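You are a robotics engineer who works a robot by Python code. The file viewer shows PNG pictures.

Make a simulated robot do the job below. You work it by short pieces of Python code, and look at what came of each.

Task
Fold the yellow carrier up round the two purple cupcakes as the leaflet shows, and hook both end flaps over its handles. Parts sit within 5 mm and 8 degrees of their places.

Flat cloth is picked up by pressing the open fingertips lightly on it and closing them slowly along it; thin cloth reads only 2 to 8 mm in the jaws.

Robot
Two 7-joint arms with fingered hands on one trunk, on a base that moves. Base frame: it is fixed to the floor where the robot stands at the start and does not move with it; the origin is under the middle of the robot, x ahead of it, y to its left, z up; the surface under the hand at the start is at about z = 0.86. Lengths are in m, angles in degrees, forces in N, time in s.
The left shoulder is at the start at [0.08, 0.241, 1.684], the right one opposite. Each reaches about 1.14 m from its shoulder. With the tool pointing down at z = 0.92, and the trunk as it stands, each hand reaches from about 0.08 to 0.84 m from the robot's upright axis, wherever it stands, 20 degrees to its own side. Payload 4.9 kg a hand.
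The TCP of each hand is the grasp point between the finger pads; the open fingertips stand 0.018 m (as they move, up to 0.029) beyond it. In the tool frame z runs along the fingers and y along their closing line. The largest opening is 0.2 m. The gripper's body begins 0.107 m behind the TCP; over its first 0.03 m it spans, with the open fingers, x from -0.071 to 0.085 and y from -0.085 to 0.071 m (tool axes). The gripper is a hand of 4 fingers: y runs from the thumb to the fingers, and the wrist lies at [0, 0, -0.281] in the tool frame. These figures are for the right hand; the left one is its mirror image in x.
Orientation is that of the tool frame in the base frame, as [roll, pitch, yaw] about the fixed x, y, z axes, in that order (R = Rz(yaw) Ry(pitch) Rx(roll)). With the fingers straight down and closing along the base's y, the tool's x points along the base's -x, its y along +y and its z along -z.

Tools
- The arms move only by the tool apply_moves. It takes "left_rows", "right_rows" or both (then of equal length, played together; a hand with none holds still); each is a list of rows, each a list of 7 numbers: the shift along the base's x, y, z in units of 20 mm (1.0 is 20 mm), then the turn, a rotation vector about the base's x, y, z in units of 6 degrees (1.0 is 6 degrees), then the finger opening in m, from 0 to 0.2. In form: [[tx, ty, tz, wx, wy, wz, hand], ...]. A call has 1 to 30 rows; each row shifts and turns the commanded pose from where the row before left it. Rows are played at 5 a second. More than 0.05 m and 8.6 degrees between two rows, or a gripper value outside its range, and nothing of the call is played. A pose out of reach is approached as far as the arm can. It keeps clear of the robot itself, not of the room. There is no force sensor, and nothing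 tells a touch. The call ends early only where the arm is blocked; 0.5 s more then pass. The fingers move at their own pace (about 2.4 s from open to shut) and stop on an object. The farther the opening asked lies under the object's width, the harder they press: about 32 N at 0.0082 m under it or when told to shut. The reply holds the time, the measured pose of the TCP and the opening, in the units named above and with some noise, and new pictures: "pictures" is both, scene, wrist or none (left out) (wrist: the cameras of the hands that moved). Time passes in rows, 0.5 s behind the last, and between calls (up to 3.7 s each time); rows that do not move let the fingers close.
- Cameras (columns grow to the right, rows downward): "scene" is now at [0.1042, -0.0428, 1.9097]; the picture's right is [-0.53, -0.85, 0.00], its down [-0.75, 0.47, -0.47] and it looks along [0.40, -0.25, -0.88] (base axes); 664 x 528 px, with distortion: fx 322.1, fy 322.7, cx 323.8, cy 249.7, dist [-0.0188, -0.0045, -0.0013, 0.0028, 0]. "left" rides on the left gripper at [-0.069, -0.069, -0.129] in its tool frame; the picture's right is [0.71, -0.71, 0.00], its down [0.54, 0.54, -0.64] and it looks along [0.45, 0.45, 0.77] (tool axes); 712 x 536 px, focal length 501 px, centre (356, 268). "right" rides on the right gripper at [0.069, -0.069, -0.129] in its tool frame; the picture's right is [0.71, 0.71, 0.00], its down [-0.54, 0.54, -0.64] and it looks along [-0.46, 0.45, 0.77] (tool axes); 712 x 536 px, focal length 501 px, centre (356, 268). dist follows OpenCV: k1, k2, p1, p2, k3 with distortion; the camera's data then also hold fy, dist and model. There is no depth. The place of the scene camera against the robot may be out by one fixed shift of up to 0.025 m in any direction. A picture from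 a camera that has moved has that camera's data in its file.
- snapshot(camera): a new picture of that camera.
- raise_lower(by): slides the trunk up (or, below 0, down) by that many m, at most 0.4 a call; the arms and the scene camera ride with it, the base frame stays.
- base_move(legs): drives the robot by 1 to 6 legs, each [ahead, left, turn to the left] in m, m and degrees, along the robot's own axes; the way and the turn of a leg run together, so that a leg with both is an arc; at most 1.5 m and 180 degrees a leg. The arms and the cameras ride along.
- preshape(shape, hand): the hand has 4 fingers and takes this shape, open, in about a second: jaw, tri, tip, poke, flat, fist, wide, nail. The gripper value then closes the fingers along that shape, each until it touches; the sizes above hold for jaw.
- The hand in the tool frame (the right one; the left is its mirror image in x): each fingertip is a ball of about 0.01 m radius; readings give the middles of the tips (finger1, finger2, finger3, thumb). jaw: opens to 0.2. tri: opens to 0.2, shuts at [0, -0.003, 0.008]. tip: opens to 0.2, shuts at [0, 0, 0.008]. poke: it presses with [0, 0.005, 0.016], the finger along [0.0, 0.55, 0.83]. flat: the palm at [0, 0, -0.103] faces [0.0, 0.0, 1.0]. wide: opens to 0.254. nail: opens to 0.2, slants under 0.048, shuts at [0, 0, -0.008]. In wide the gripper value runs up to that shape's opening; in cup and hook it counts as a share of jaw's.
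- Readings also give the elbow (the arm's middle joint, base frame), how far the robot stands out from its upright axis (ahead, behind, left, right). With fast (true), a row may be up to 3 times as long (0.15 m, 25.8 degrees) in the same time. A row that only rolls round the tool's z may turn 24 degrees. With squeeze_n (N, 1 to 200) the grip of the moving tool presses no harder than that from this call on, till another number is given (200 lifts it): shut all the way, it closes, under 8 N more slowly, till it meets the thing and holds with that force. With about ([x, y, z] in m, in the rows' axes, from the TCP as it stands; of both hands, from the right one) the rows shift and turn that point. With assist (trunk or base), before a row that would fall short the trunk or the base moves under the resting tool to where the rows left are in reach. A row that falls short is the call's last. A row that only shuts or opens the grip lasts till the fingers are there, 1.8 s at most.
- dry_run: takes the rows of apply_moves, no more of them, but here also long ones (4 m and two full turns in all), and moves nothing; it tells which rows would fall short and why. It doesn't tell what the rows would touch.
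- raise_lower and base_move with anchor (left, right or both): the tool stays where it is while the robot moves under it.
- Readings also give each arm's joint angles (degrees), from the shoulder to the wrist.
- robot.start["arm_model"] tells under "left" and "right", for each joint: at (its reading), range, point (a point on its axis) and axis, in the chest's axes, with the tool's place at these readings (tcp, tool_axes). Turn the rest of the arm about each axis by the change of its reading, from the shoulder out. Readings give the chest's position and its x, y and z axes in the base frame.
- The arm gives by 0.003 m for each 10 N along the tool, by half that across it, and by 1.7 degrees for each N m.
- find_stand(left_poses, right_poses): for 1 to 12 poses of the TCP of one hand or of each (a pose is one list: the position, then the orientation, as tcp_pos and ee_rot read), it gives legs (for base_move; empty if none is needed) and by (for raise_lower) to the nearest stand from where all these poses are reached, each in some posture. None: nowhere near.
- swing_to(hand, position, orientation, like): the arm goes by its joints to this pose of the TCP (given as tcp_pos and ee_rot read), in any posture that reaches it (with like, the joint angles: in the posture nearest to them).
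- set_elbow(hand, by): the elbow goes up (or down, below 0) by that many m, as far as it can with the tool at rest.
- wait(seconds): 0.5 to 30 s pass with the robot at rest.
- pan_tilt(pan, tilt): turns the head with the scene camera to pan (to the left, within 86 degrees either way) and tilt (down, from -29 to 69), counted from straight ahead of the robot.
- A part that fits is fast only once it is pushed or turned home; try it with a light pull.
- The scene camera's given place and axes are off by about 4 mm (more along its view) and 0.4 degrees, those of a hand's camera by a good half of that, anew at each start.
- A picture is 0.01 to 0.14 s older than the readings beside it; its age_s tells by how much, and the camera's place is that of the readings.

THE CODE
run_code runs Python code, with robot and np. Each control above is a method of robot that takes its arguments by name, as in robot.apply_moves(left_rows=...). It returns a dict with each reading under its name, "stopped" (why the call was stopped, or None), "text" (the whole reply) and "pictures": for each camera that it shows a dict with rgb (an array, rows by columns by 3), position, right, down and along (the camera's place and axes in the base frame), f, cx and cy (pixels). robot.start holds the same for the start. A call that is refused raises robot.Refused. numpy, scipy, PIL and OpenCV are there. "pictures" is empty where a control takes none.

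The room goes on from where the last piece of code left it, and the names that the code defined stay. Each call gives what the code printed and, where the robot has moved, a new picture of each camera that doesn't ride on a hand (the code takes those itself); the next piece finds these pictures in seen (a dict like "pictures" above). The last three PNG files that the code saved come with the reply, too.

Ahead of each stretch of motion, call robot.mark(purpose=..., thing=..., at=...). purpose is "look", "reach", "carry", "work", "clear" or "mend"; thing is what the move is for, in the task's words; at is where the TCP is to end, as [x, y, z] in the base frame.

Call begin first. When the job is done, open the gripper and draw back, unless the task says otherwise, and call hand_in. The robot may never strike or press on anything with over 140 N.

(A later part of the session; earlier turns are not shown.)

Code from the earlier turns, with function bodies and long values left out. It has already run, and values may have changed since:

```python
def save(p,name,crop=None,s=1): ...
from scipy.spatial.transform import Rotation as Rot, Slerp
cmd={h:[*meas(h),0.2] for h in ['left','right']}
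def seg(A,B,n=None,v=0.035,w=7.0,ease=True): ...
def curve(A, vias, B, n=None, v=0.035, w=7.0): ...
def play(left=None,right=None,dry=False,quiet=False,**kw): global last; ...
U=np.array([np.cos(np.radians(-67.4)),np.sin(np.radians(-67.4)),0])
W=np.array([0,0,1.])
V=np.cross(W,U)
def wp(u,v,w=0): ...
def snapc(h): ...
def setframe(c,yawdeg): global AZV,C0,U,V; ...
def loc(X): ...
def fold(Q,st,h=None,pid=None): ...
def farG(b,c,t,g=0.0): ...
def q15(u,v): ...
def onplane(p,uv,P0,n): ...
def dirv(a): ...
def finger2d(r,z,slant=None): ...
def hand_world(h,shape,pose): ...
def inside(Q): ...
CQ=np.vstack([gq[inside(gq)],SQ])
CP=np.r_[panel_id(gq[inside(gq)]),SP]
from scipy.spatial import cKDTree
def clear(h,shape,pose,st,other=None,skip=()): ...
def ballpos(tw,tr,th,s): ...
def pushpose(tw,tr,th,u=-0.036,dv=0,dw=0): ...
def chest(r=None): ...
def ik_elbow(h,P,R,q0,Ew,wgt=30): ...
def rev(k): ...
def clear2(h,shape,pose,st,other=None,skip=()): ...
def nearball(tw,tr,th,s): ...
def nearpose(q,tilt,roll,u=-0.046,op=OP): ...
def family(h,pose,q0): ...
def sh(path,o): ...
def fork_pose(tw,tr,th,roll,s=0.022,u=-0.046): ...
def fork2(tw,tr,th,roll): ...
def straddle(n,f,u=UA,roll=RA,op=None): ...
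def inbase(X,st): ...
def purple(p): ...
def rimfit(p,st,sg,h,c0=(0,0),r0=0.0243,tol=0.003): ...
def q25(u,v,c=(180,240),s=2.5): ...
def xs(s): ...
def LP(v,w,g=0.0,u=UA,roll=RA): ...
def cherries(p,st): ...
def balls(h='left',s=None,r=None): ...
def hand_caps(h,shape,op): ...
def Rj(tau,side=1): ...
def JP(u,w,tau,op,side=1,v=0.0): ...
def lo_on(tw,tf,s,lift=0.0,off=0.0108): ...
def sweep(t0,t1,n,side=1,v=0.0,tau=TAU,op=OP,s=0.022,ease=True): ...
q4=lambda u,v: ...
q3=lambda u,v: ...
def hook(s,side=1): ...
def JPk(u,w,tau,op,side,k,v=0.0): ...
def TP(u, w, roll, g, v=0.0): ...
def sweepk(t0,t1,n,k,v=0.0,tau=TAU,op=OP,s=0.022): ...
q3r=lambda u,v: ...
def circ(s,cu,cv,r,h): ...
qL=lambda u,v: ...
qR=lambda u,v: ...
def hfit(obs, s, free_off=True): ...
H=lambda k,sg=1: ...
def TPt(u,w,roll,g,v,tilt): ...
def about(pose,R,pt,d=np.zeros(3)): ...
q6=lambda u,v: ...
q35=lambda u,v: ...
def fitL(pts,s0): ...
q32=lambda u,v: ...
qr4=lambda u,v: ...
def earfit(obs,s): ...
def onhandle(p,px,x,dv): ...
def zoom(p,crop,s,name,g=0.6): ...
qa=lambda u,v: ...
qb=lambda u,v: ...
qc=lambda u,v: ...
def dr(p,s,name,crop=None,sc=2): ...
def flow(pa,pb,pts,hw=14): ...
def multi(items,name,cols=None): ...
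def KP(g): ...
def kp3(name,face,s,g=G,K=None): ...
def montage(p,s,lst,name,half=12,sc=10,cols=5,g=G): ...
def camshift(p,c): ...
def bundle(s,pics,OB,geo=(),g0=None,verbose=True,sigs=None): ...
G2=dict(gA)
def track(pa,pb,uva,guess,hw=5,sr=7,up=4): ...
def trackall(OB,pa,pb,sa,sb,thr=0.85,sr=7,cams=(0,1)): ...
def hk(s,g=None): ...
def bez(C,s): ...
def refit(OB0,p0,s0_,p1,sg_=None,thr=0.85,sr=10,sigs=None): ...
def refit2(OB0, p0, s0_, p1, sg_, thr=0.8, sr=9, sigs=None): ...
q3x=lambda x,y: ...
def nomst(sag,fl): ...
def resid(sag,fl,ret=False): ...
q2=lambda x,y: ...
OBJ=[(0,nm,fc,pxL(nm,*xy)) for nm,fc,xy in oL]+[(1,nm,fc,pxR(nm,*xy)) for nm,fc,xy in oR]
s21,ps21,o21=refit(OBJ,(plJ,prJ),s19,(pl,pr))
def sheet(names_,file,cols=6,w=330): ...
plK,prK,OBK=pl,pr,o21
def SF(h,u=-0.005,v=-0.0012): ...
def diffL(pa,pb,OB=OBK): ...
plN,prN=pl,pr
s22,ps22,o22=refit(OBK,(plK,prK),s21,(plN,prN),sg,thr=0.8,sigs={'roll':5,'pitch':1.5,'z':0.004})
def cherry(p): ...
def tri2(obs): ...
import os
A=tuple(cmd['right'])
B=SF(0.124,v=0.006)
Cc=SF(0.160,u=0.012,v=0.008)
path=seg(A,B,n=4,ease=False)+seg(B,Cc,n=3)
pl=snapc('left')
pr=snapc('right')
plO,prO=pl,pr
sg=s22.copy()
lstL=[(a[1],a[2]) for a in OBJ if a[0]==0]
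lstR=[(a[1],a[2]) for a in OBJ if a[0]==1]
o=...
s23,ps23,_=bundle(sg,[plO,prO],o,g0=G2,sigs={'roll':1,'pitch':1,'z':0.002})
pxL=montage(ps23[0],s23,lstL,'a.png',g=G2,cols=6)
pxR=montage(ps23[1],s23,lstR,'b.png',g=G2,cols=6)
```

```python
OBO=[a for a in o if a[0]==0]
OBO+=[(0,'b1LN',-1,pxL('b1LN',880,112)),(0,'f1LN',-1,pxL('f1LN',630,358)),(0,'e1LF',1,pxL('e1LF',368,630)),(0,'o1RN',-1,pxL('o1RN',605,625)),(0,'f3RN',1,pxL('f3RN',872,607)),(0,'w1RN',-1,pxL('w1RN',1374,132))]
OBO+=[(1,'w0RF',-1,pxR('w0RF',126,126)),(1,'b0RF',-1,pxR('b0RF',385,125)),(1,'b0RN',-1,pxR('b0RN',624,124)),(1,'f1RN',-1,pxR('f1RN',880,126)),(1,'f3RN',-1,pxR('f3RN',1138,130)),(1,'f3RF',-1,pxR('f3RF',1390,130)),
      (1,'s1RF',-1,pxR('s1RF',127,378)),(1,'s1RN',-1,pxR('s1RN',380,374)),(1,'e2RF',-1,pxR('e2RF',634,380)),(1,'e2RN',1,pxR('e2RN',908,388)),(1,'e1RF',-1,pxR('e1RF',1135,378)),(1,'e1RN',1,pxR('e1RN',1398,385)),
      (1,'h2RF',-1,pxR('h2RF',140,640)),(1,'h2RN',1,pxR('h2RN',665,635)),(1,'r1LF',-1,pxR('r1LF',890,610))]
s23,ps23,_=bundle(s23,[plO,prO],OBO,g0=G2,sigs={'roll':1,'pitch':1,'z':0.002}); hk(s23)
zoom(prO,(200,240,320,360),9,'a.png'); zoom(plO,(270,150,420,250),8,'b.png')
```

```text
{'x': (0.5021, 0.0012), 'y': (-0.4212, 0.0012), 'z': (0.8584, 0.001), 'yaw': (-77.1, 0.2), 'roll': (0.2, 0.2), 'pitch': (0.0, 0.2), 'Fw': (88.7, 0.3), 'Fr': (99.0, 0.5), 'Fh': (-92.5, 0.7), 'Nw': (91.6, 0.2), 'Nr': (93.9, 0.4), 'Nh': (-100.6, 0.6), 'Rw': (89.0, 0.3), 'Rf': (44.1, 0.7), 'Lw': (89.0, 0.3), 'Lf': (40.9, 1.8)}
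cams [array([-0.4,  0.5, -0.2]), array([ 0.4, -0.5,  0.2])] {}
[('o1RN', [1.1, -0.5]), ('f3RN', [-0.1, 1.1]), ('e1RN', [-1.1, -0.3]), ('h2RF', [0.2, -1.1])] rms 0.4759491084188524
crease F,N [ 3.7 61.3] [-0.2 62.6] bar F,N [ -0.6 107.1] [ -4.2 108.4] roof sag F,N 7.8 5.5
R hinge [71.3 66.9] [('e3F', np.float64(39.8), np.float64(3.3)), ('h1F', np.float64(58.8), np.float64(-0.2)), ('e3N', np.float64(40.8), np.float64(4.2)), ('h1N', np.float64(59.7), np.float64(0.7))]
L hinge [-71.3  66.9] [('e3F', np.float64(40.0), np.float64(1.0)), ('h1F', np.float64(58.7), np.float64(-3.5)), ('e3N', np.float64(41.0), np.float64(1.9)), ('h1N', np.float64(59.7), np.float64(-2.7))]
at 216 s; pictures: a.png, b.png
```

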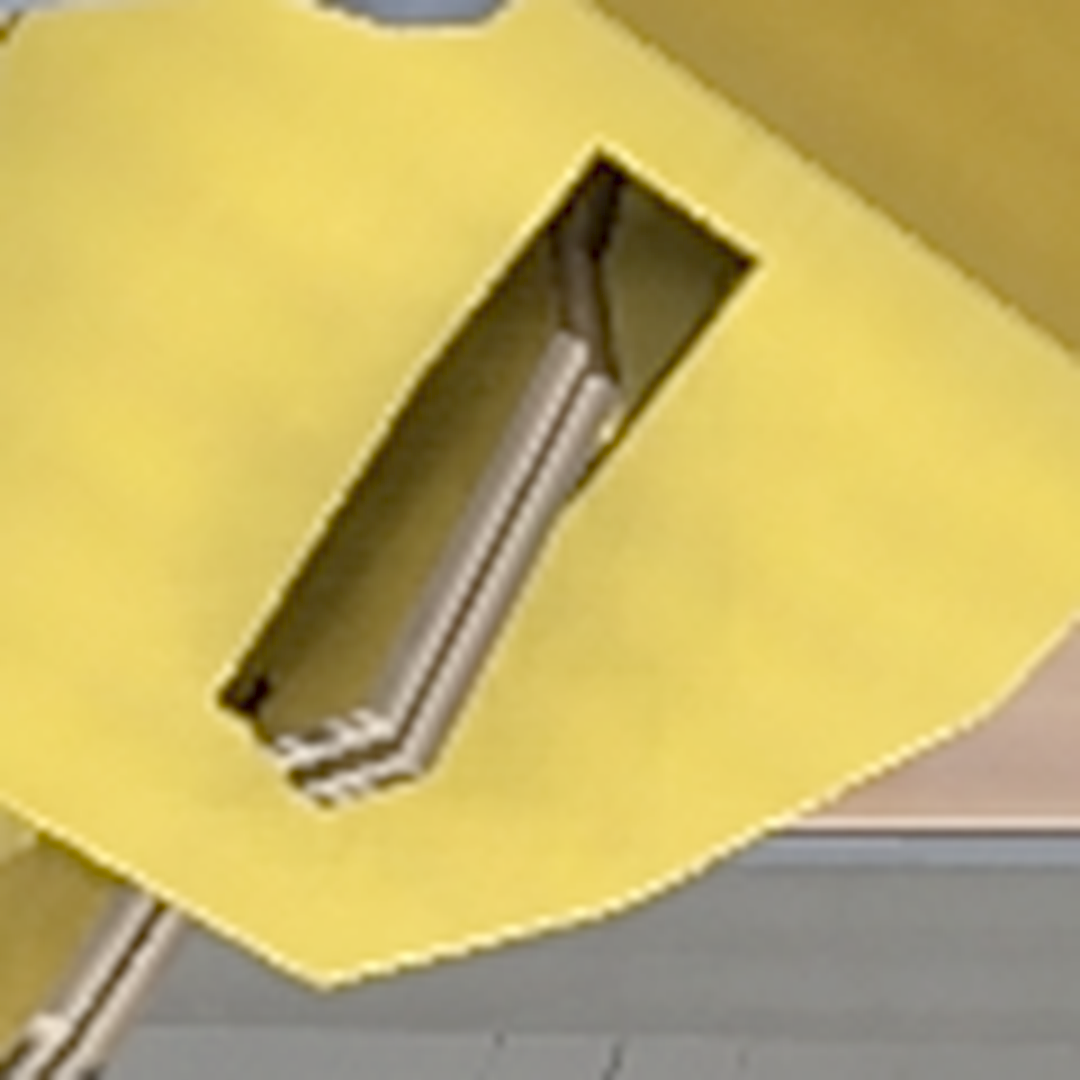

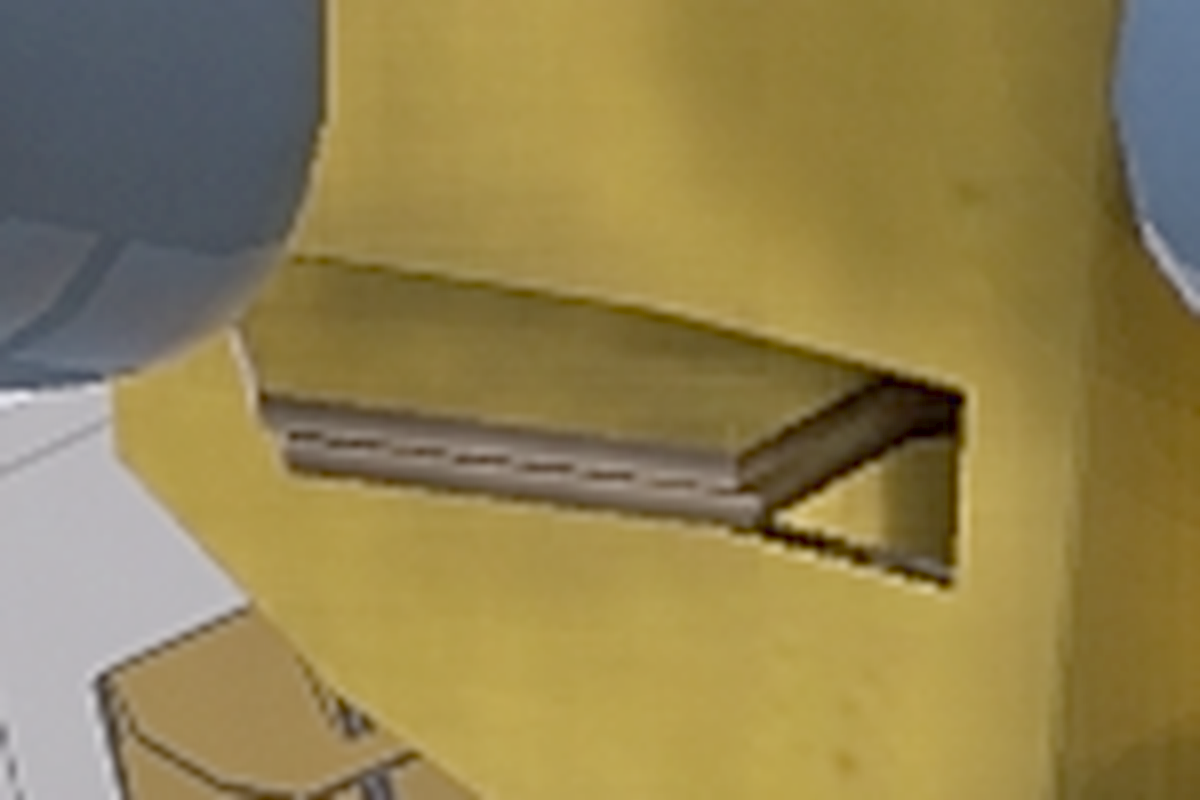

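```python
setframe([s23[0],s23[1],0.8597],s23[3]); s23[2]=0.8597
def JC(u,w,tau,op,side,k,v=0.0):
    R,l=Rj(tau,side); return (wp(u,v,w)-R[:,2]*0.008,R@Rot.from_euler('z',90*k,degrees=True).as_matrix(),op)
def JU(u,w,tau,op,side,k,v=0.0):
    R,l=Rj(tau,side); r=op/2+0.01
    return (wp(u,v,w)+l*r/np.sqrt(2)-R[:,2]*0.008,R@Rot.from_euler('z',90*k,degrees=True).as_matrix(),op)
for k in range(4):
    P=JC(0.008,0.104,38,0.05,1,k); c=P[0]+P[1]@np.array([0.069,-0.069,-0.129])
    rv=np.degrees(Rot.from_matrix(cmd['right'][1].T@P[1]).as_rotvec())
    print(k,'cam',(loc(c)*1000).round(0),'turn(tool)',rv.round(0))
for tl in (12,20,28):
  for uh in (-0.027,-0.032):
    Lp=JU(uh,0.0785,tl,0.069,-1,3,0.002)
    X,rad,idn=hand_world('left','jaw',Lp)
    print('L',tl,uh,clear2('left','jaw',Lp,s23),clear2('left','jaw',Lp,s23,skip=(2,3,12,13)))
    for tr,up in ((30,0.012),(38,0.004),(38,0.012),(45,0.004)):
        Rp=JC(up,0.104,tr,0.05,1,0,-0.002); Rq=JC(up,0.104,tr,0.017,1,0,-0.002)
        print('   R',tr,up,clear2('right','jaw',Rp,s23,('left','jaw',Lp)),clear2('right','jaw',Rq,s23,('left','jaw',Lp),skip=(3,13,23,33)))
```

```text
0 cam [169.   0. 152.] turn(tool) [ -7. -19.  45.]
1 cam [ 92. -98. 212.] turn(tool) [-23. -10. 134.]
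2 cam [ 15.   0. 272.] turn(tool) [  24.   -9. -133.]
3 cam [ 92.  98. 212.] turn(tool) [  8. -19. -44.]
L 12 -0.027 {'card': (2, 13, 'Froof'), 'cup': 25, 'leaf': 228, 'table': (56, 23)} {'card': (6, 33, 'Lwall'), 'cup': 25, 'leaf': 228, 'table': (56, 23)}
   R 30 0.012 {'card': (-3, 32, 'Rflap'), 'cup': 32, 'leaf': 196, 'table': (82, 3), 'hand': (-10, 11, 0)} {'card': (-4, 32, 'Rflap'), 'cup': 34, 'leaf': 210, 'table': (88, 3), 'hand': (2, 11, 0)}
   R 38 0.004 {'card': (0, 32, 'Rflap'), 'cup': 30, 'leaf': 194, 'table': (79, 3), 'hand': (-12, 11, 0)} {'card': (-2, 31, 'Rflap'), 'cup': 35, 'leaf': 207, 'table': (86, 3), 'hand': (2, 11, 0)}
   R 38 0.012 {'card': (-3, 32, 'Rflap'), 'cup': 30, 'leaf': 191, 'table': (79, 3), 'hand': (-7, 11, 0)} {'card': (-5, 32, 'Rflap'), 'cup': 33, 'leaf': 204, 'table': (86, 3), 'hand': (6, 11, 0)}
   R 45 0.004 {'card': (-1, 31, 'Rflap'), 'cup': 29, 'leaf': 189, 'table': (77, 3), 'hand': (-8, 11, 0)} {'card': (-4, 31, 'Rflap'), 'cup': 34, 'leaf': 198, 'table': (85, 3), 'hand': (4, 11, 0)}
L 12 -0.032 {'card': (2, 13, 'Froof'), 'cup': 25, 'leaf': 230, 'table': (56, 23)} {'card': (11, 33, 'Lwall'), 'cup': 25, 'leaf': 230, 'table': (56, 23)}
   R 30 0.012 {'card': (-3, 32, 'Rflap'), 'cup': 32, 'leaf': 196, 'table': (82, 3), 'hand': (-7, 11, 0)} {'card': (-4, 32, 'Rflap'), 'cup': 34, 'leaf': 210, 'table': (88, 3), 'hand': (6, 11, 0)}
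   R 38 0.004 {'card': (0, 32, 'Rflap'), 'cup': 30, 'leaf': 194, 'table': (79, 3), 'hand': (-9, 11, 0)} {'card': (-2, 31, 'Rflap'), 'cup': 35, 'leaf': 207, 'table': (86, 3), 'hand': (4, 11, 0)}
   R 38 0.012 {'card': (-3, 32, 'Rflap'), 'cup': 30, 'leaf': 191, 'table': (79, 3), 'hand': (-4, 11, 0)} {'card': (-5, 32, 'Rflap'), 'cup': 33, 'leaf': 204, 'table': (86, 3), 'hand': (10, 11, 0)}
   R 45 0.004 {'card': (-1, 31, 'Rflap'), 'cup': 29, 'leaf': 189, 'table': (77, 3), 'hand': (-5, 11, 0)} {'card': (-4, 31, 'Rflap'), 'cup': 34, 'leaf': 198, 'table': (85, 3), 'hand': (8, 11, 0)}
L 20 -0.027 {'card': (2, 13, 'Froof'), 'cup': 25, 'leaf': 230, 'table': (47, 23)} {'card': (4, 33, 'Lwall'), 'cup': 25, 'leaf': 230, 'table': (47, 23)}
   R 30 0.012 {'card': (-3, 32, 'Rflap'), 'cup': 32, 'leaf': 196, 'table': (82, 3), 'hand': (-5, 11, 0)} {'card': (-4, 32, 'Rflap'), 'cup': 34, 'leaf': 210, 'table': (88, 3), 'hand': (8, 11, 0)}
   R 38 0.004 {'card': (0, 32, 'Rflap'), 'cup': 30, 'leaf': 194, 'table': (79, 3), 'hand': (-7, 11, 0)} {'card': (-2, 31, 'Rflap'), 'cup': 35, 'leaf': 207, 'table': (86, 3), 'hand': (7, 11, 1)}
   R 38 0.012 {'card': (-3, 32, 'Rflap'), 'cup': 30, 'leaf': 191, 'table': (79, 3), 'hand': (-1, 11, 0)} {'card': (-5, 32, 'Rflap'), 'cup': 33, 'leaf': 204, 'table': (86, 3), 'hand': (12, 11, 1)}
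   R 45 0.004 {'card': (-1, 31, 'Rflap'), 'cup': 29, 'leaf': 189, 'table': (77, 3), 'hand': (-3, 11, 0)} {'card': (-4, 31, 'Rflap'), 'cup': 34, 'leaf': 198, 'table': (85, 3), 'hand': (10, 11, 1)}
L 20 -0.032 {'card': (2, 13, 'Froof'), 'cup': 25, 'leaf': 232, 'table': (47, 23)} {'card': (9, 33, 'Lwall'), 'cup': 25, 'leaf': 232, 'table': (47, 23)}
   R 30 0.012 {'card': (-3, 32, 'Rflap'), 'cup': 32, 'leaf': 196, 'table': (82, 3), 'hand': (-1, 11, 0)} {'card': (-4, 32, 'Rflap'), 'cup': 34, 'leaf': 210, 'table': (88, 3), 'hand': (12, 11, 0)}
   R 38 0.004 {'card': (0, 32, 'Rflap'), 'cup': 30, 'leaf': 194, 'table': (79, 3), 'hand': (-3, 11, 0)} {'card': (-2, 31, 'Rflap'), 'cup': 35, 'leaf': 207, 'table': (86, 3), 'hand': (10, 11, 1)}
   R 38 0.012 {'card': (-3, 32, 'Rflap'), 'cup': 30, 'leaf': 191, 'table': (79, 3), 'hand': (3, 11, 0)} {'card': (-5, 32, 'Rflap'), 'cup': 33, 'leaf': 204, 'table': (86, 3), 'hand': (16, 11, 1)}
   R 45 0.004 {'card': (-1, 31, 'Rflap'), 'cup': 29, 'leaf': 189, 'table': (77, 3), 'hand': (1, 11, 0)} {'card': (-4, 31, 'Rflap'), 'cup': 34, 'leaf': 198, 'table': (85, 3), 'hand': (13, 11, 1)}
L 28 -0.027 {'card': (0, 23, 'Lwall'), 'cup': 25, 'leaf': 231, 'table': (39, 23)} {'card': (0, 23, 'Lwall'), 'cup': 25, 'leaf': 231, 'table': (39, 23)}
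   R 30 0.012 {'card': (-3, 32, 'Rflap'), 'cup': 32, 'leaf': 196, 'table': (82, 3), 'hand': (2, 11, 1)} {'card': (-4, 32, 'Rflap'), 'cup': 34, 'leaf': 210, 'table': (88, 3), 'hand': (14, 11, 1)}
   R 38 0.004 {'card': (0, 32, 'Rflap'), 'cup': 30, 'leaf': 194, 'table': (79, 3), 'hand': (0, 11, 0)} {'card': (-2, 31, 'Rflap'), 'cup': 35, 'leaf': 207, 'table': (86, 3), 'hand': (11, 11, 1)}
   R 38 0.012 {'card': (-3, 32, 'Rflap'), 'cup': 30, 'leaf': 191, 'table': (79, 3), 'hand': (5, 13, 1)} {'card': (-5, 32, 'Rflap'), 'cup': 33, 'leaf': 204, 'table': (86, 3), 'hand': (17, 13, 1)}
   R 45 0.004 {'card': (-1, 31, 'Rflap'), 'cup': 29, 'leaf': 189, 'table': (77, 3), 'hand': (2, 13, 1)} {'card': (-4, 31, 'Rflap'), 'cup': 34, 'leaf': 198, 'table': (85, 3), 'hand': (13, 13, 1)}
L 28 -0.032 {'card': (2, 13, 'Froof'), 'cup': 25, 'leaf': 233, 'table': (39, 23)} {'card': (5, 23, 'Lwall'), 'cup': 25, 'leaf': 233, 'table': (39, 23)}
   R 30 0.012 {'card': (-3, 32, 'Rflap'), 'cup': 32, 'leaf': 196, 'table': (82, 3), 'hand': (6, 11, 1)} {'card': (-4, 32, 'Rflap'), 'cup': 34, 'leaf': 210, 'table': (88, 3), 'hand': (18, 11, 1)}
   R 38 0.004 {'card': (0, 32, 'Rflap'), 'cup': 30, 'leaf': 194, 'table': (79, 3), 'hand': (3, 13, 1)} {'card': (-2, 31, 'Rflap'), 'cup': 35, 'leaf': 207, 'table': (86, 3), 'hand': (15, 13, 1)}
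   R 38 0.012 {'card': (-3, 32, 'Rflap'), 'cup': 30, 'leaf': 191, 'table': (79, 3), 'hand': (9, 13, 1)} {'card': (-5, 32, 'Rflap'), 'cup': 33, 'leaf': 204, 'table': (86, 3), 'hand': (21, 13, 1)}
   R 45 0.004 {'card': (-1, 31, 'Rflap'), 'cup': 29, 'leaf': 189, 'table': (77, 3), 'hand': (5, 13, 1)} {'card': (-4, 31, 'Rflap'), 'cup': 34, 'leaf': 198, 'table': (85, 3), 'hand': (16, 13, 1)}
at 216 s; pictures: none, as the robot has not moved
```

```python
res=[]
for tl,uh in ((24,-0.030),(28,-0.032),(28,-0.035),(33,-0.037)):
    Lp=JU(uh,0.0785,tl,0.069,-1,3,0.002); cl=clear2('left','jaw',Lp,s23,skip=(2,3,12,13))['card'][0]
    for tr in (15,22,30,36):
        for up in (-0.004,0.0,0.004):
            for hp in (0.106,0.109):
                Rq=JC(up,hp,tr,0.017,1,0,-0.002); Rp=JC(up,hp,tr,0.030,1,0,-0.002)
                X,rad,idn=hand_world('right','jaw',Rq); Cw=fold(CQ,s23,0,CP)[0][CP==8]
                df=(cKDTree(Cw).query(X)[0]-rad-0.00075).min()*1000
                res.append((min(df,cl,clear2('right','jaw',Rq,s23,('left','jaw',Lp))['hand'][0]-3),tl,uh,tr,up,hp,round(df,1),cl,clear2('right','jaw',Rq,s23,('left','jaw',Lp))['hand'][0],clear2('right','jaw',Rp,s23,('left','jaw',Lp))['hand'][0]))
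res.sort(key=lambda a:-a[0])
for a in res[:14]: print(a)
```

```text
(8, 33, -0.037, 22, 0.0, 0.109, np.float64(8.2), 8, 13, 8)
(np.float64(7.1448694996915565), 33, -0.037, 15, 0.004, 0.109, np.float64(7.1), 8, 13, 7)
(7, 33, -0.037, 22, -0.004, 0.109, np.float64(10.4), 8, 10, 5)
(np.float64(6.777368062244765), 28, -0.035, 30, -0.004, 0.109, np.float64(6.8), 8, 10, 4)
(np.float64(6.777368062244765), 33, -0.037, 30, -0.004, 0.109, np.float64(6.8), 8, 14, 9)
(np.float64(6.541397144029795), 33, -0.037, 22, 0.0, 0.106, np.float64(6.5), 8, 12, 7)
(6, 33, -0.037, 15, 0.0, 0.106, np.float64(8.7), 8, 9, 3)
(6, 33, -0.037, 15, 0.0, 0.109, np.float64(10.3), 8, 9, 4)
(6, 33, -0.037, 22, -0.004, 0.106, np.float64(8.3), 8, 9, 4)
(np.float64(5.786875753062921), 33, -0.037, 15, 0.004, 0.106, np.float64(5.8), 8, 12, 6)
(np.float64(5.42142593177363), 28, -0.035, 22, 0.004, 0.109, np.float64(5.4), 8, 11, 6)
(np.float64(5.42142593177363), 33, -0.037, 22, 0.004, 0.109, np.float64(5.4), 8, 16, 11)
(np.float64(5.154900104995503), 28, -0.035, 30, 0.0, 0.109, np.float64(5.2), 8, 12, 7)
(np.float64(5.154900104995503), 33, -0.037, 30, 0.0, 0.109, np.float64(5.2), 8, 17, 13)
at 216 s; pictures: none, as the robot has not moved
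```

```python
print(clear2('right','jaw',(cmd['right'][0],cmd['right'][1],0.2),s23,('left','jaw',tuple(cmd['left']))))
LH=lambda h,v=0.002,op=0.069: JU(-0.033,h,28,op,-1,3,v)
RP=lambda h,op,v=-0.002: JC(-0.001,h,26,op,1,0,v)
A=tuple(cmd['left']); B=LH(0.086)
mid=(A[0]+B[0])/2+0.022*W-0.018*U
Lp=curve(A,[mid],B,n=9)
Lp=[(p[0],p[1],g) for p,g in zip(Lp,[0.06,0.069,0.074,0.074,0.074,0.074,0.072,0.069,0.069])]
A=(cmd['right'][0],cmd['right'][1],0.2); B=RP(0.108,0.036)
Rp=curve(A,[A[0]+0.07*W-0.03*U,B[0]+0.085*W+0.02*U],B,n=14)
Rp=[(p[0],p[1],g) for p,g in zip(Rp,np.maximum(0.2-0.0165*np.arange(1,15),0.036))]
for i,p in enumerate(Rp):
    l=Lp[min(i,len(Lp)-1)]
    print(i,clear2('left','jaw',l,s23)['card'],clear2('right','jaw',p,s23,('left','jaw',l)),round(p[2],3))
play(left=Lp,right=Rp,dry=True);
```

```text
{'card': (13, 23, 'Fhandle'), 'cup': 65, 'leaf': 103, 'table': (51, 3), 'hand': (90, 23, 13)}
0 (5, 33, 'Lwall') {'card': (22, 23, 'Fhandle'), 'cup': 73, 'leaf': 113, 'table': (62, 3), 'hand': (92, 23, 13)} 0.184
1 (9, 33, 'Lwall') {'card': (31, 23, 'Fhandle'), 'cup': 82, 'leaf': 125, 'table': (74, 3), 'hand': (93, 23, 13)} 0.167
2 (10, 33, 'Lwall') {'card': (39, 23, 'Fhandle'), 'cup': 91, 'leaf': 139, 'table': (87, 3), 'hand': (89, 23, 13)} 0.151
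3 (9, 3, 'Lflap') {'card': (46, 23, 'Fhandle'), 'cup': 100, 'leaf': 151, 'table': (100, 3), 'hand': (87, 23, 13)} 0.134
4 (3, 3, 'Lflap') {'card': (51, 23, 'Fhandle'), 'cup': 107, 'leaf': 164, 'table': (112, 3), 'hand': (81, 23, 11)} 0.118
5 (1, 3, 'Lflap') {'card': (55, 23, 'Fhandle'), 'cup': 112, 'leaf': 177, 'table': (123, 3), 'hand': (74, 23, 11)} 0.101
6 (2, 3, 'Lflap') {'card': (55, 23, 'Fhandle'), 'cup': 108, 'leaf': 189, 'table': (131, 3), 'hand': (65, 23, 11)} 0.084
7 (4, 3, 'Lflap') {'card': (47, 3, 'Nhandle'), 'cup': 98, 'leaf': 201, 'table': (136, 3), 'hand': (52, 23, 10)} 0.068
8 (6, 33, 'Lwall') {'card': (37, 3, 'Nhandle'), 'cup': 88, 'leaf': 211, 'table': (136, 3), 'hand': (42, 22, 10)} 0.051
9 (6, 33, 'Lwall') {'card': (23, 3, 'Nhandle'), 'cup': 78, 'leaf': 220, 'table': (131, 3), 'hand': (34, 12, 0)} 0.036
10 (6, 33, 'Lwall') {'card': (11, 3, 'Nhandle'), 'cup': 68, 'leaf': 219, 'table': (121, 3), 'hand': (20, 11, 0)} 0.036
11 (6, 33, 'Lwall') {'card': (4, 3, 'Nhandle'), 'cup': 57, 'leaf': 217, 'table': (110, 3), 'hand': (9, 11, 0)} 0.036
12 (6, 33, 'Lwall') {'card': (5, 3, 'Nhandle'), 'cup': 48, 'leaf': 214, 'table': (99, 3), 'hand': (3, 11, 1)} 0.036
13 (6, 33, 'Lwall') {'card': (5, 13, 'Nhandle'), 'cup': 39, 'leaf': 211, 'table': (90, 3), 'hand': (-2, 11, 1)} 0.036
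every row is in reach
left fingertips at the last pose, as now bent (base frame): [[0.47, -0.388, 0.944], [0.519, -0.377, 0.944], [0.509, -0.333, 0.92], [0.46, -0.345, 0.92]]
right fingertips at the last pose, as now bent (base frame): [[0.421, -0.54, 0.94], [0.478, -0.408, 0.975], [0.58, -0.315, 1.032], [0.518, -0.43, 0.96]]
at 216 s; pictures: scene
```

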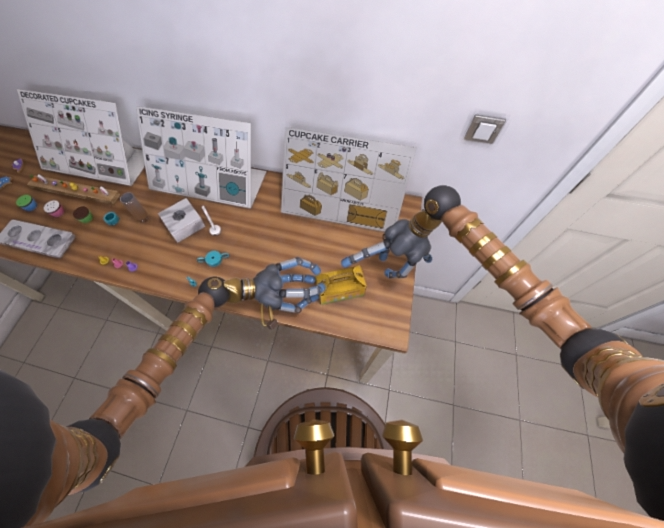

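```python
LH=lambda h,v=0.002,op=0.069: JU(-0.0345,h,30,op,-1,3,v+0.001)
RP=lambda h,op,v=-0.002: JC(0.001,h,26,op,1,0,v+0.0013)
A=tuple(cmd['left']); B=LH(0.083)
mid=(A[0]+B[0])/2+0.034*W-0.012*U
Lp=curve(A,[mid],B,n=10)
Lp=[(p[0],p[1],g) for p,g in zip(Lp,[0.06,0.069,0.078,0.08,0.08,0.08,0.078,0.074,0.069,0.069])]
A=(cmd['right'][0],cmd['right'][1],0.2); B=RP(0.138,0.034)
Rp=curve(A,[A[0]+0.06*W-0.03*U,B[0]+0.045*W+0.03*U],B,n=13)
Rp=[(p[0],p[1],g) for p,g in zip(Rp,np.maximum(0.2-0.0165*np.arange(1,14),0.034))]
ok=True
for i,p in enumerate(Rp):
    l=Lp[min(i,len(Lp)-1)]; a=clear2('left','jaw',l,s23)['card']; b=clear2('right','jaw',p,s23,('left','jaw',l))
    print(i,a,b['card'],b['hand'],b['leaf']); ok&=a[0]>=3 and b['card'][0]>=5 and b['hand'][0]>=5
print(clear2('right','jaw',RP(0.108,0.032),s23,('left','jaw',LH(0.083))))
if ok:
    robot.mark(purpose='reach',thing='yellow carrier handles',at=[float(x) for x in RP(0.108,0.02)[0]])
    last=robot.preshape(shape='jaw',hand='right'); cmd['right'][2]=0.2
    r=play(left=Lp,right=Rp,squeeze_n=200)
    print(balls('left',s23)); print(balls('right',s23))
    pl=snapc('left'); pr=snapc('right'); plP,prP=pl,pr
    dr(pl,s23,'l.png'); dr(pr,s23,'r.png')
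```

```text
0 (4, 33, 'Lwall') (21, 23, 'Fhandle') (91, 23, 13) 113
1 (7, 33, 'Lwall') (30, 23, 'Fhandle') (91, 23, 13) 124
2 (9, 33, 'Lwall') (37, 23, 'Fhandle') (87, 23, 13) 137
3 (9, 33, 'Lwall') (44, 23, 'Fhandle') (82, 23, 13) 149
4 (9, 33, 'Lwall') (49, 23, 'Fhandle') (80, 23, 12) 162
5 (5, 3, 'Lflap') (52, 23, 'Fhandle') (74, 23, 11) 175
6 (2, 3, 'Lflap') (53, 23, 'Fhandle') (68, 23, 11) 186
7 (2, 3, 'Lflap') (48, 3, 'Nhandle') (61, 23, 11) 198
8 (3, 2, 'Lflap') (40, 3, 'Nhandle') (52, 22, 10) 210
9 (6, 2, 'Lflap') (31, 3, 'Nhandle') (43, 12, 0) 221
10 (6, 2, 'Lflap') (20, 3, 'Nhandle') (31, 12, 0) 225
11 (6, 2, 'Lflap') (12, 3, 'Nhandle') (22, 12, 0) 225
12 (6, 2, 'Lflap') (7, 3, 'Nhandle') (15, 11, 0) 225
{'card': (3, 13, 'Nhandle'), 'cup': 40, 'leaf': 211, 'table': (90, 3), 'hand': (4, 11, 1)}
at 216 s; pictures: none, as the robot has not moved
```

```python
A=tuple(cmd['left']); B=LH(0.083)
Lp=curve(A,[mid],B,n=10); Lp+= [Lp[-1]]*2
Lp=[(p[0],p[1],g) for p,g in zip(Lp,[0.058,0.066,0.076,0.084,0.09,0.092,0.092,0.092,0.088,0.08,0.074,0.069])]
ok=True
for i,p in enumerate(Rp):
    l=Lp[min(i,len(Lp)-1)]; a=clear2('left','jaw',l,s23)['card']; b=clear2('right','jaw',p,s23,('left','jaw',l))
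    print(i,a,b['card'],b['hand'],b['leaf']); ok&=a[0]>=3 and b['card'][0]>=5 and b['hand'][0]>=5
if ok:
    robot.mark(purpose='reach',thing='yellow carrier handles',at=[float(x) for x in RP(0.108,0.02)[0]])
    last=robot.preshape(shape='jaw',hand='right'); cmd['right'][2]=0.2
    r=play(left=Lp,right=Rp,squeeze_n=200)
    print(balls('left',s23)); print(balls('right',s23))
    pl=snapc('left'); pr=snapc('right'); plP,prP=pl,pr
    dr(pl,s23,'l.png'); dr(pr,s23,'r.png')
```

```text
0 (3, 33, 'Lwall') (21, 23, 'Fhandle') (92, 23, 13) 113
1 (7, 33, 'Lwall') (30, 23, 'Fhandle') (91, 23, 13) 124
2 (9, 33, 'Lwall') (37, 23, 'Fhandle') (87, 23, 13) 137
3 (10, 33, 'Lwall') (44, 23, 'Fhandle') (81, 23, 13) 149
4 (11, 33, 'Lwall') (49, 23, 'Fhandle') (77, 23, 13) 162
5 (11, 3, 'Lflap') (52, 23, 'Fhandle') (72, 23, 11) 175
6 (9, 3, 'Lflap') (53, 23, 'Fhandle') (66, 23, 11) 186
7 (10, 3, 'Lflap') (48, 3, 'Nhandle') (59, 23, 11) 198
8 (10, 3, 'Lflap') (40, 3, 'Nhandle') (51, 22, 10) 210
9 (8, 13, 'Froof') (31, 3, 'Nhandle') (42, 12, 0) 221
10 (7, 13, 'Froof') (20, 3, 'Nhandle') (31, 12, 0) 225
11 (6, 2, 'Lflap') (12, 3, 'Nhandle') (22, 12, 0) 225
12 (6, 2, 'Lflap') (7, 3, 'Nhandle') (15, 11, 0) 225
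left tcp [ 0.4891 -0.355   0.9355] err mm [-1.3  1.5  1.6] rot err [-0.2 -0.1  0. ] grip 0.0688 q [-89.3, -19.0, 60.6, 104.4, 38.5, -73.7, -3.2]
right tcp [ 0.501  -0.4256  1.0045] err mm [-1.5  0.2 -0.4] rot err [-0.1  0.3  0.1] grip 0.0381 q [63.7, 22.0, -90.5, 104.7, 47.2, -93.8, -111.7]
[[-40.9 -24.7  84.3]
 [-41.1  29.3  84.2]
 [-88.5  28.8  57.2]
 [-89.3 -26.9  56.4]]
[[ 16.3 -18.5 131.1]
 [-15.3 -19.3 146.4]
 [-14.8  16.  146.5]
 [ 19.   18.5 129.9]]
at 220 s; pictures: scene, l.png, r.png
```

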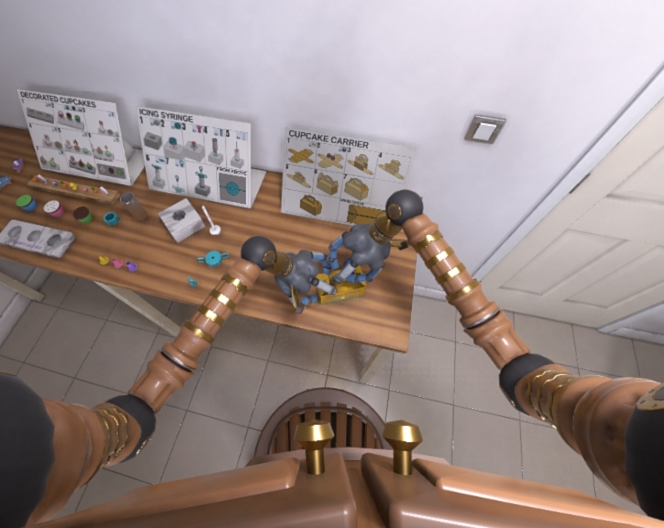

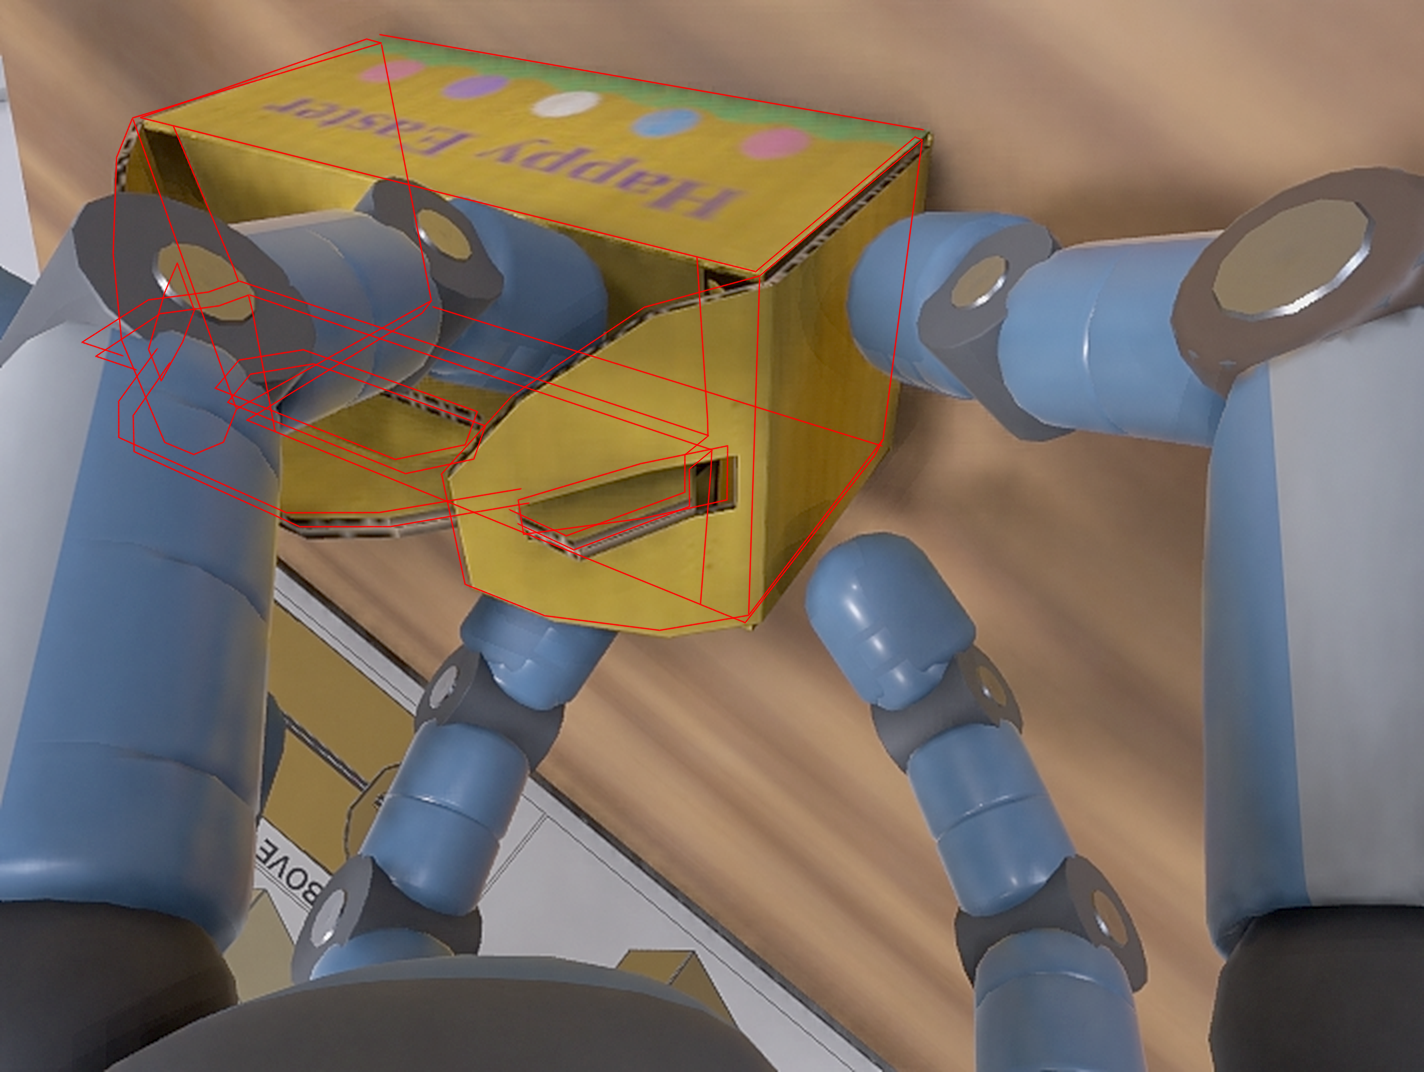

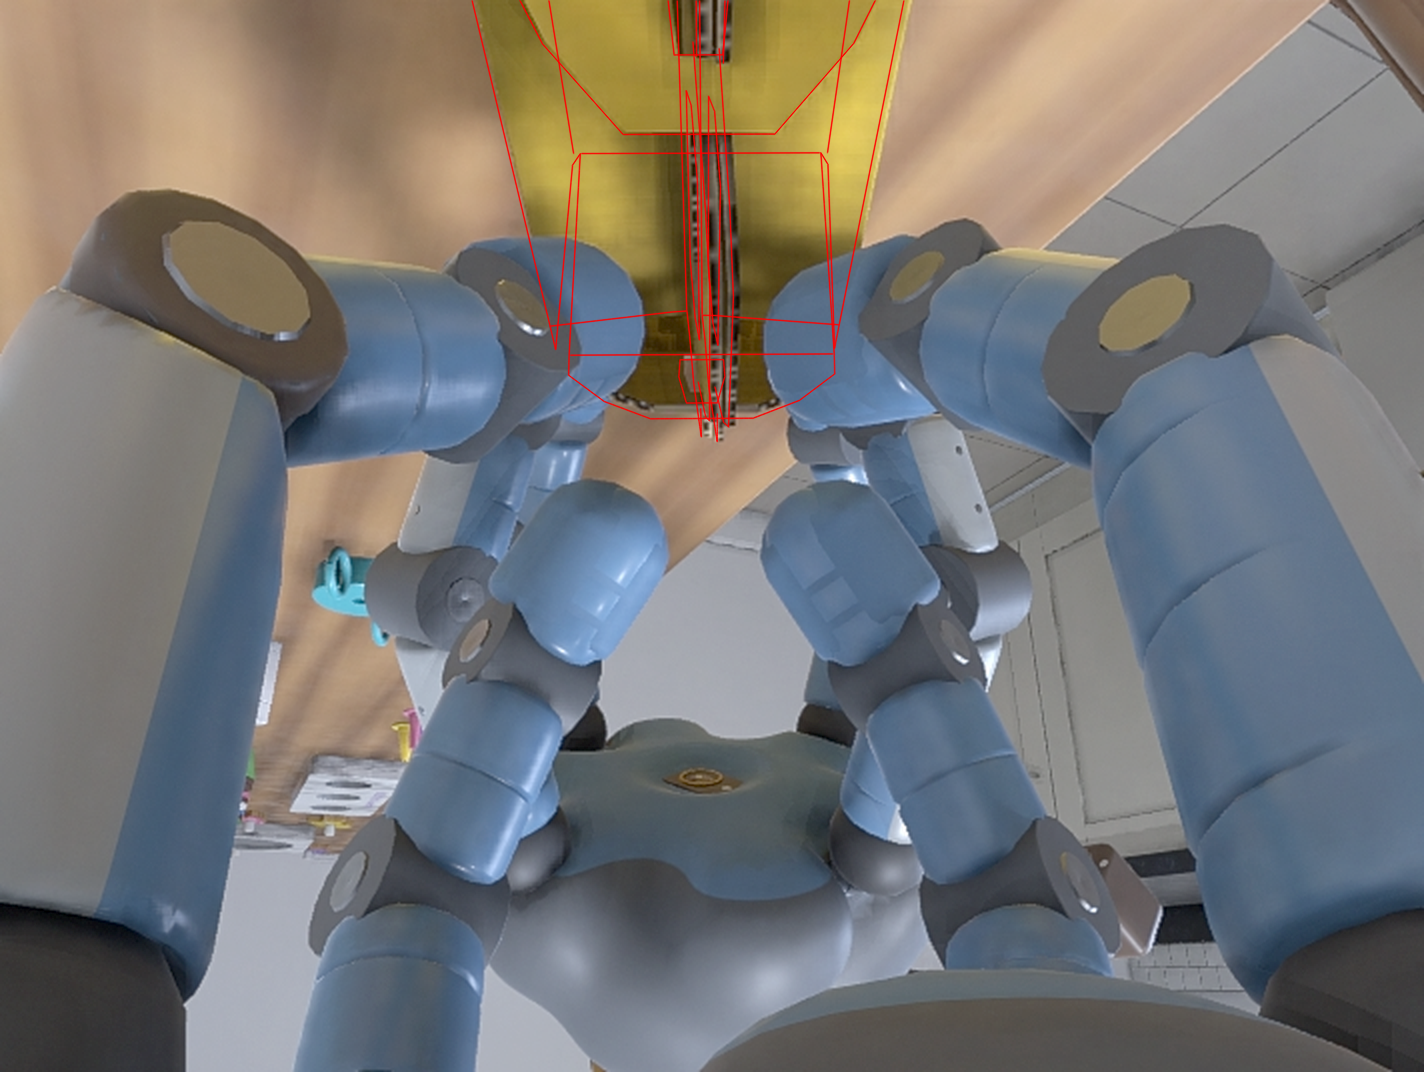

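```python
r=robot.snapshot(camera='left'); print(r['text'])
print(last['left_fingertips'],last['right_fingertips'])
K=KP(G2); print(sorted(K.keys()))
```

```text
taken
[[-0.0383, 0.0002, 0.0061], [0.0, 0.0383, 0.006], [0.0382, -0.0006, 0.0054], [-0.0004, -0.0408, 0.0058]] [[0.024, -0.0003, 0.007], [-0.0002, 0.0252, 0.0071], [-0.025, 0.0, 0.0065], [-0.0002, -0.0285, 0.0067]]
['b0LF', 'b0LN', 'b0RF', 'b0RN', 'b1LF', 'b1LN', 'b1RF', 'b1RN', 'e1LF', 'e1LN', 'e1RF', 'e1RN', 'e2LF', 'e2LN', 'e2RF', 'e2RN', 'e3LF', 'e3LN', 'e3RF', 'e3RN', 'f1LF', 'f1LN', 'f1RF', 'f1RN', 'f2LF', 'f2LN', 'f2RF', 'f2RN', 'f3LF', 'f3LN', 'f3RF', 'f3RN', 'h1LF', 'h1LN', 'h1RF', 'h1RN', 'h2LF', 'h2LN', 'h2RF', 'h2RN', 'o1LF', 'o1LN', 'o1RF', 'o1RN', 'o2LF', 'o2LN', 'o2RF', 'o2RN', 'o3LF', 'o3LN', 'o3RF', 'o3RN', 'r0LF', 'r0LN', 'r0RF', 'r0RN', 'r1LF', 'r1LN', 'r1RF', 'r1RN', 's1LF', 's1LN', 's1RF', 's1RN', 's3LF', 's3LN', 's3RF', 's3RN', 'w0LF', 'w0LN', 'w0RF', 'w0RN', 'w1LF', 'w1LN', 'w1RF', 'w1RN']
at 220 s; pictures: none, as the robot has not moved
```

```python
A=tuple(cmd['right']); B=RP(0.108,0.034,v=-0.0035)
path=seg(A,B,n=4); path+=[(B[0],B[1],0.0)]*2
robot.mark(purpose='reach',thing='yellow carrier handles',at=[float(x) for x in B[0]])
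r=play(right=path,squeeze_n=28)
print(balls('left',s23)); print(balls('right',s23)); print(last['left_grip_width'])
pl=snapc('left'); pr=snapc('right'); plQ,prQ=pl,pr
save(pl,'l.png',s=2); save(pr,'r.png',s=2)
```

```text
right tcp [ 0.4989 -0.4254  0.9741] err mm [-2.1  0.7 -0.8] rot err [-0.1  0.1  0.1] grip 0.0059 q [65.8, 20.5, -92.6, 101.7, 45.5, -91.4, -114.6]
[[-36.  -28.6  84.5]
 [-37.6  33.2  84.1]
 [-90.5  33.6  53.2]
 [-91.3 -29.1  53.6]]
[[  6.3 -12.9 104.1]
 [ -7.1 -12.9 111.3]
 [ -5.7   4.5 110.5]
 [  7.3   3.6 104.5]]
0.0687
at 223 s; pictures: scene, l.png, r.png
```

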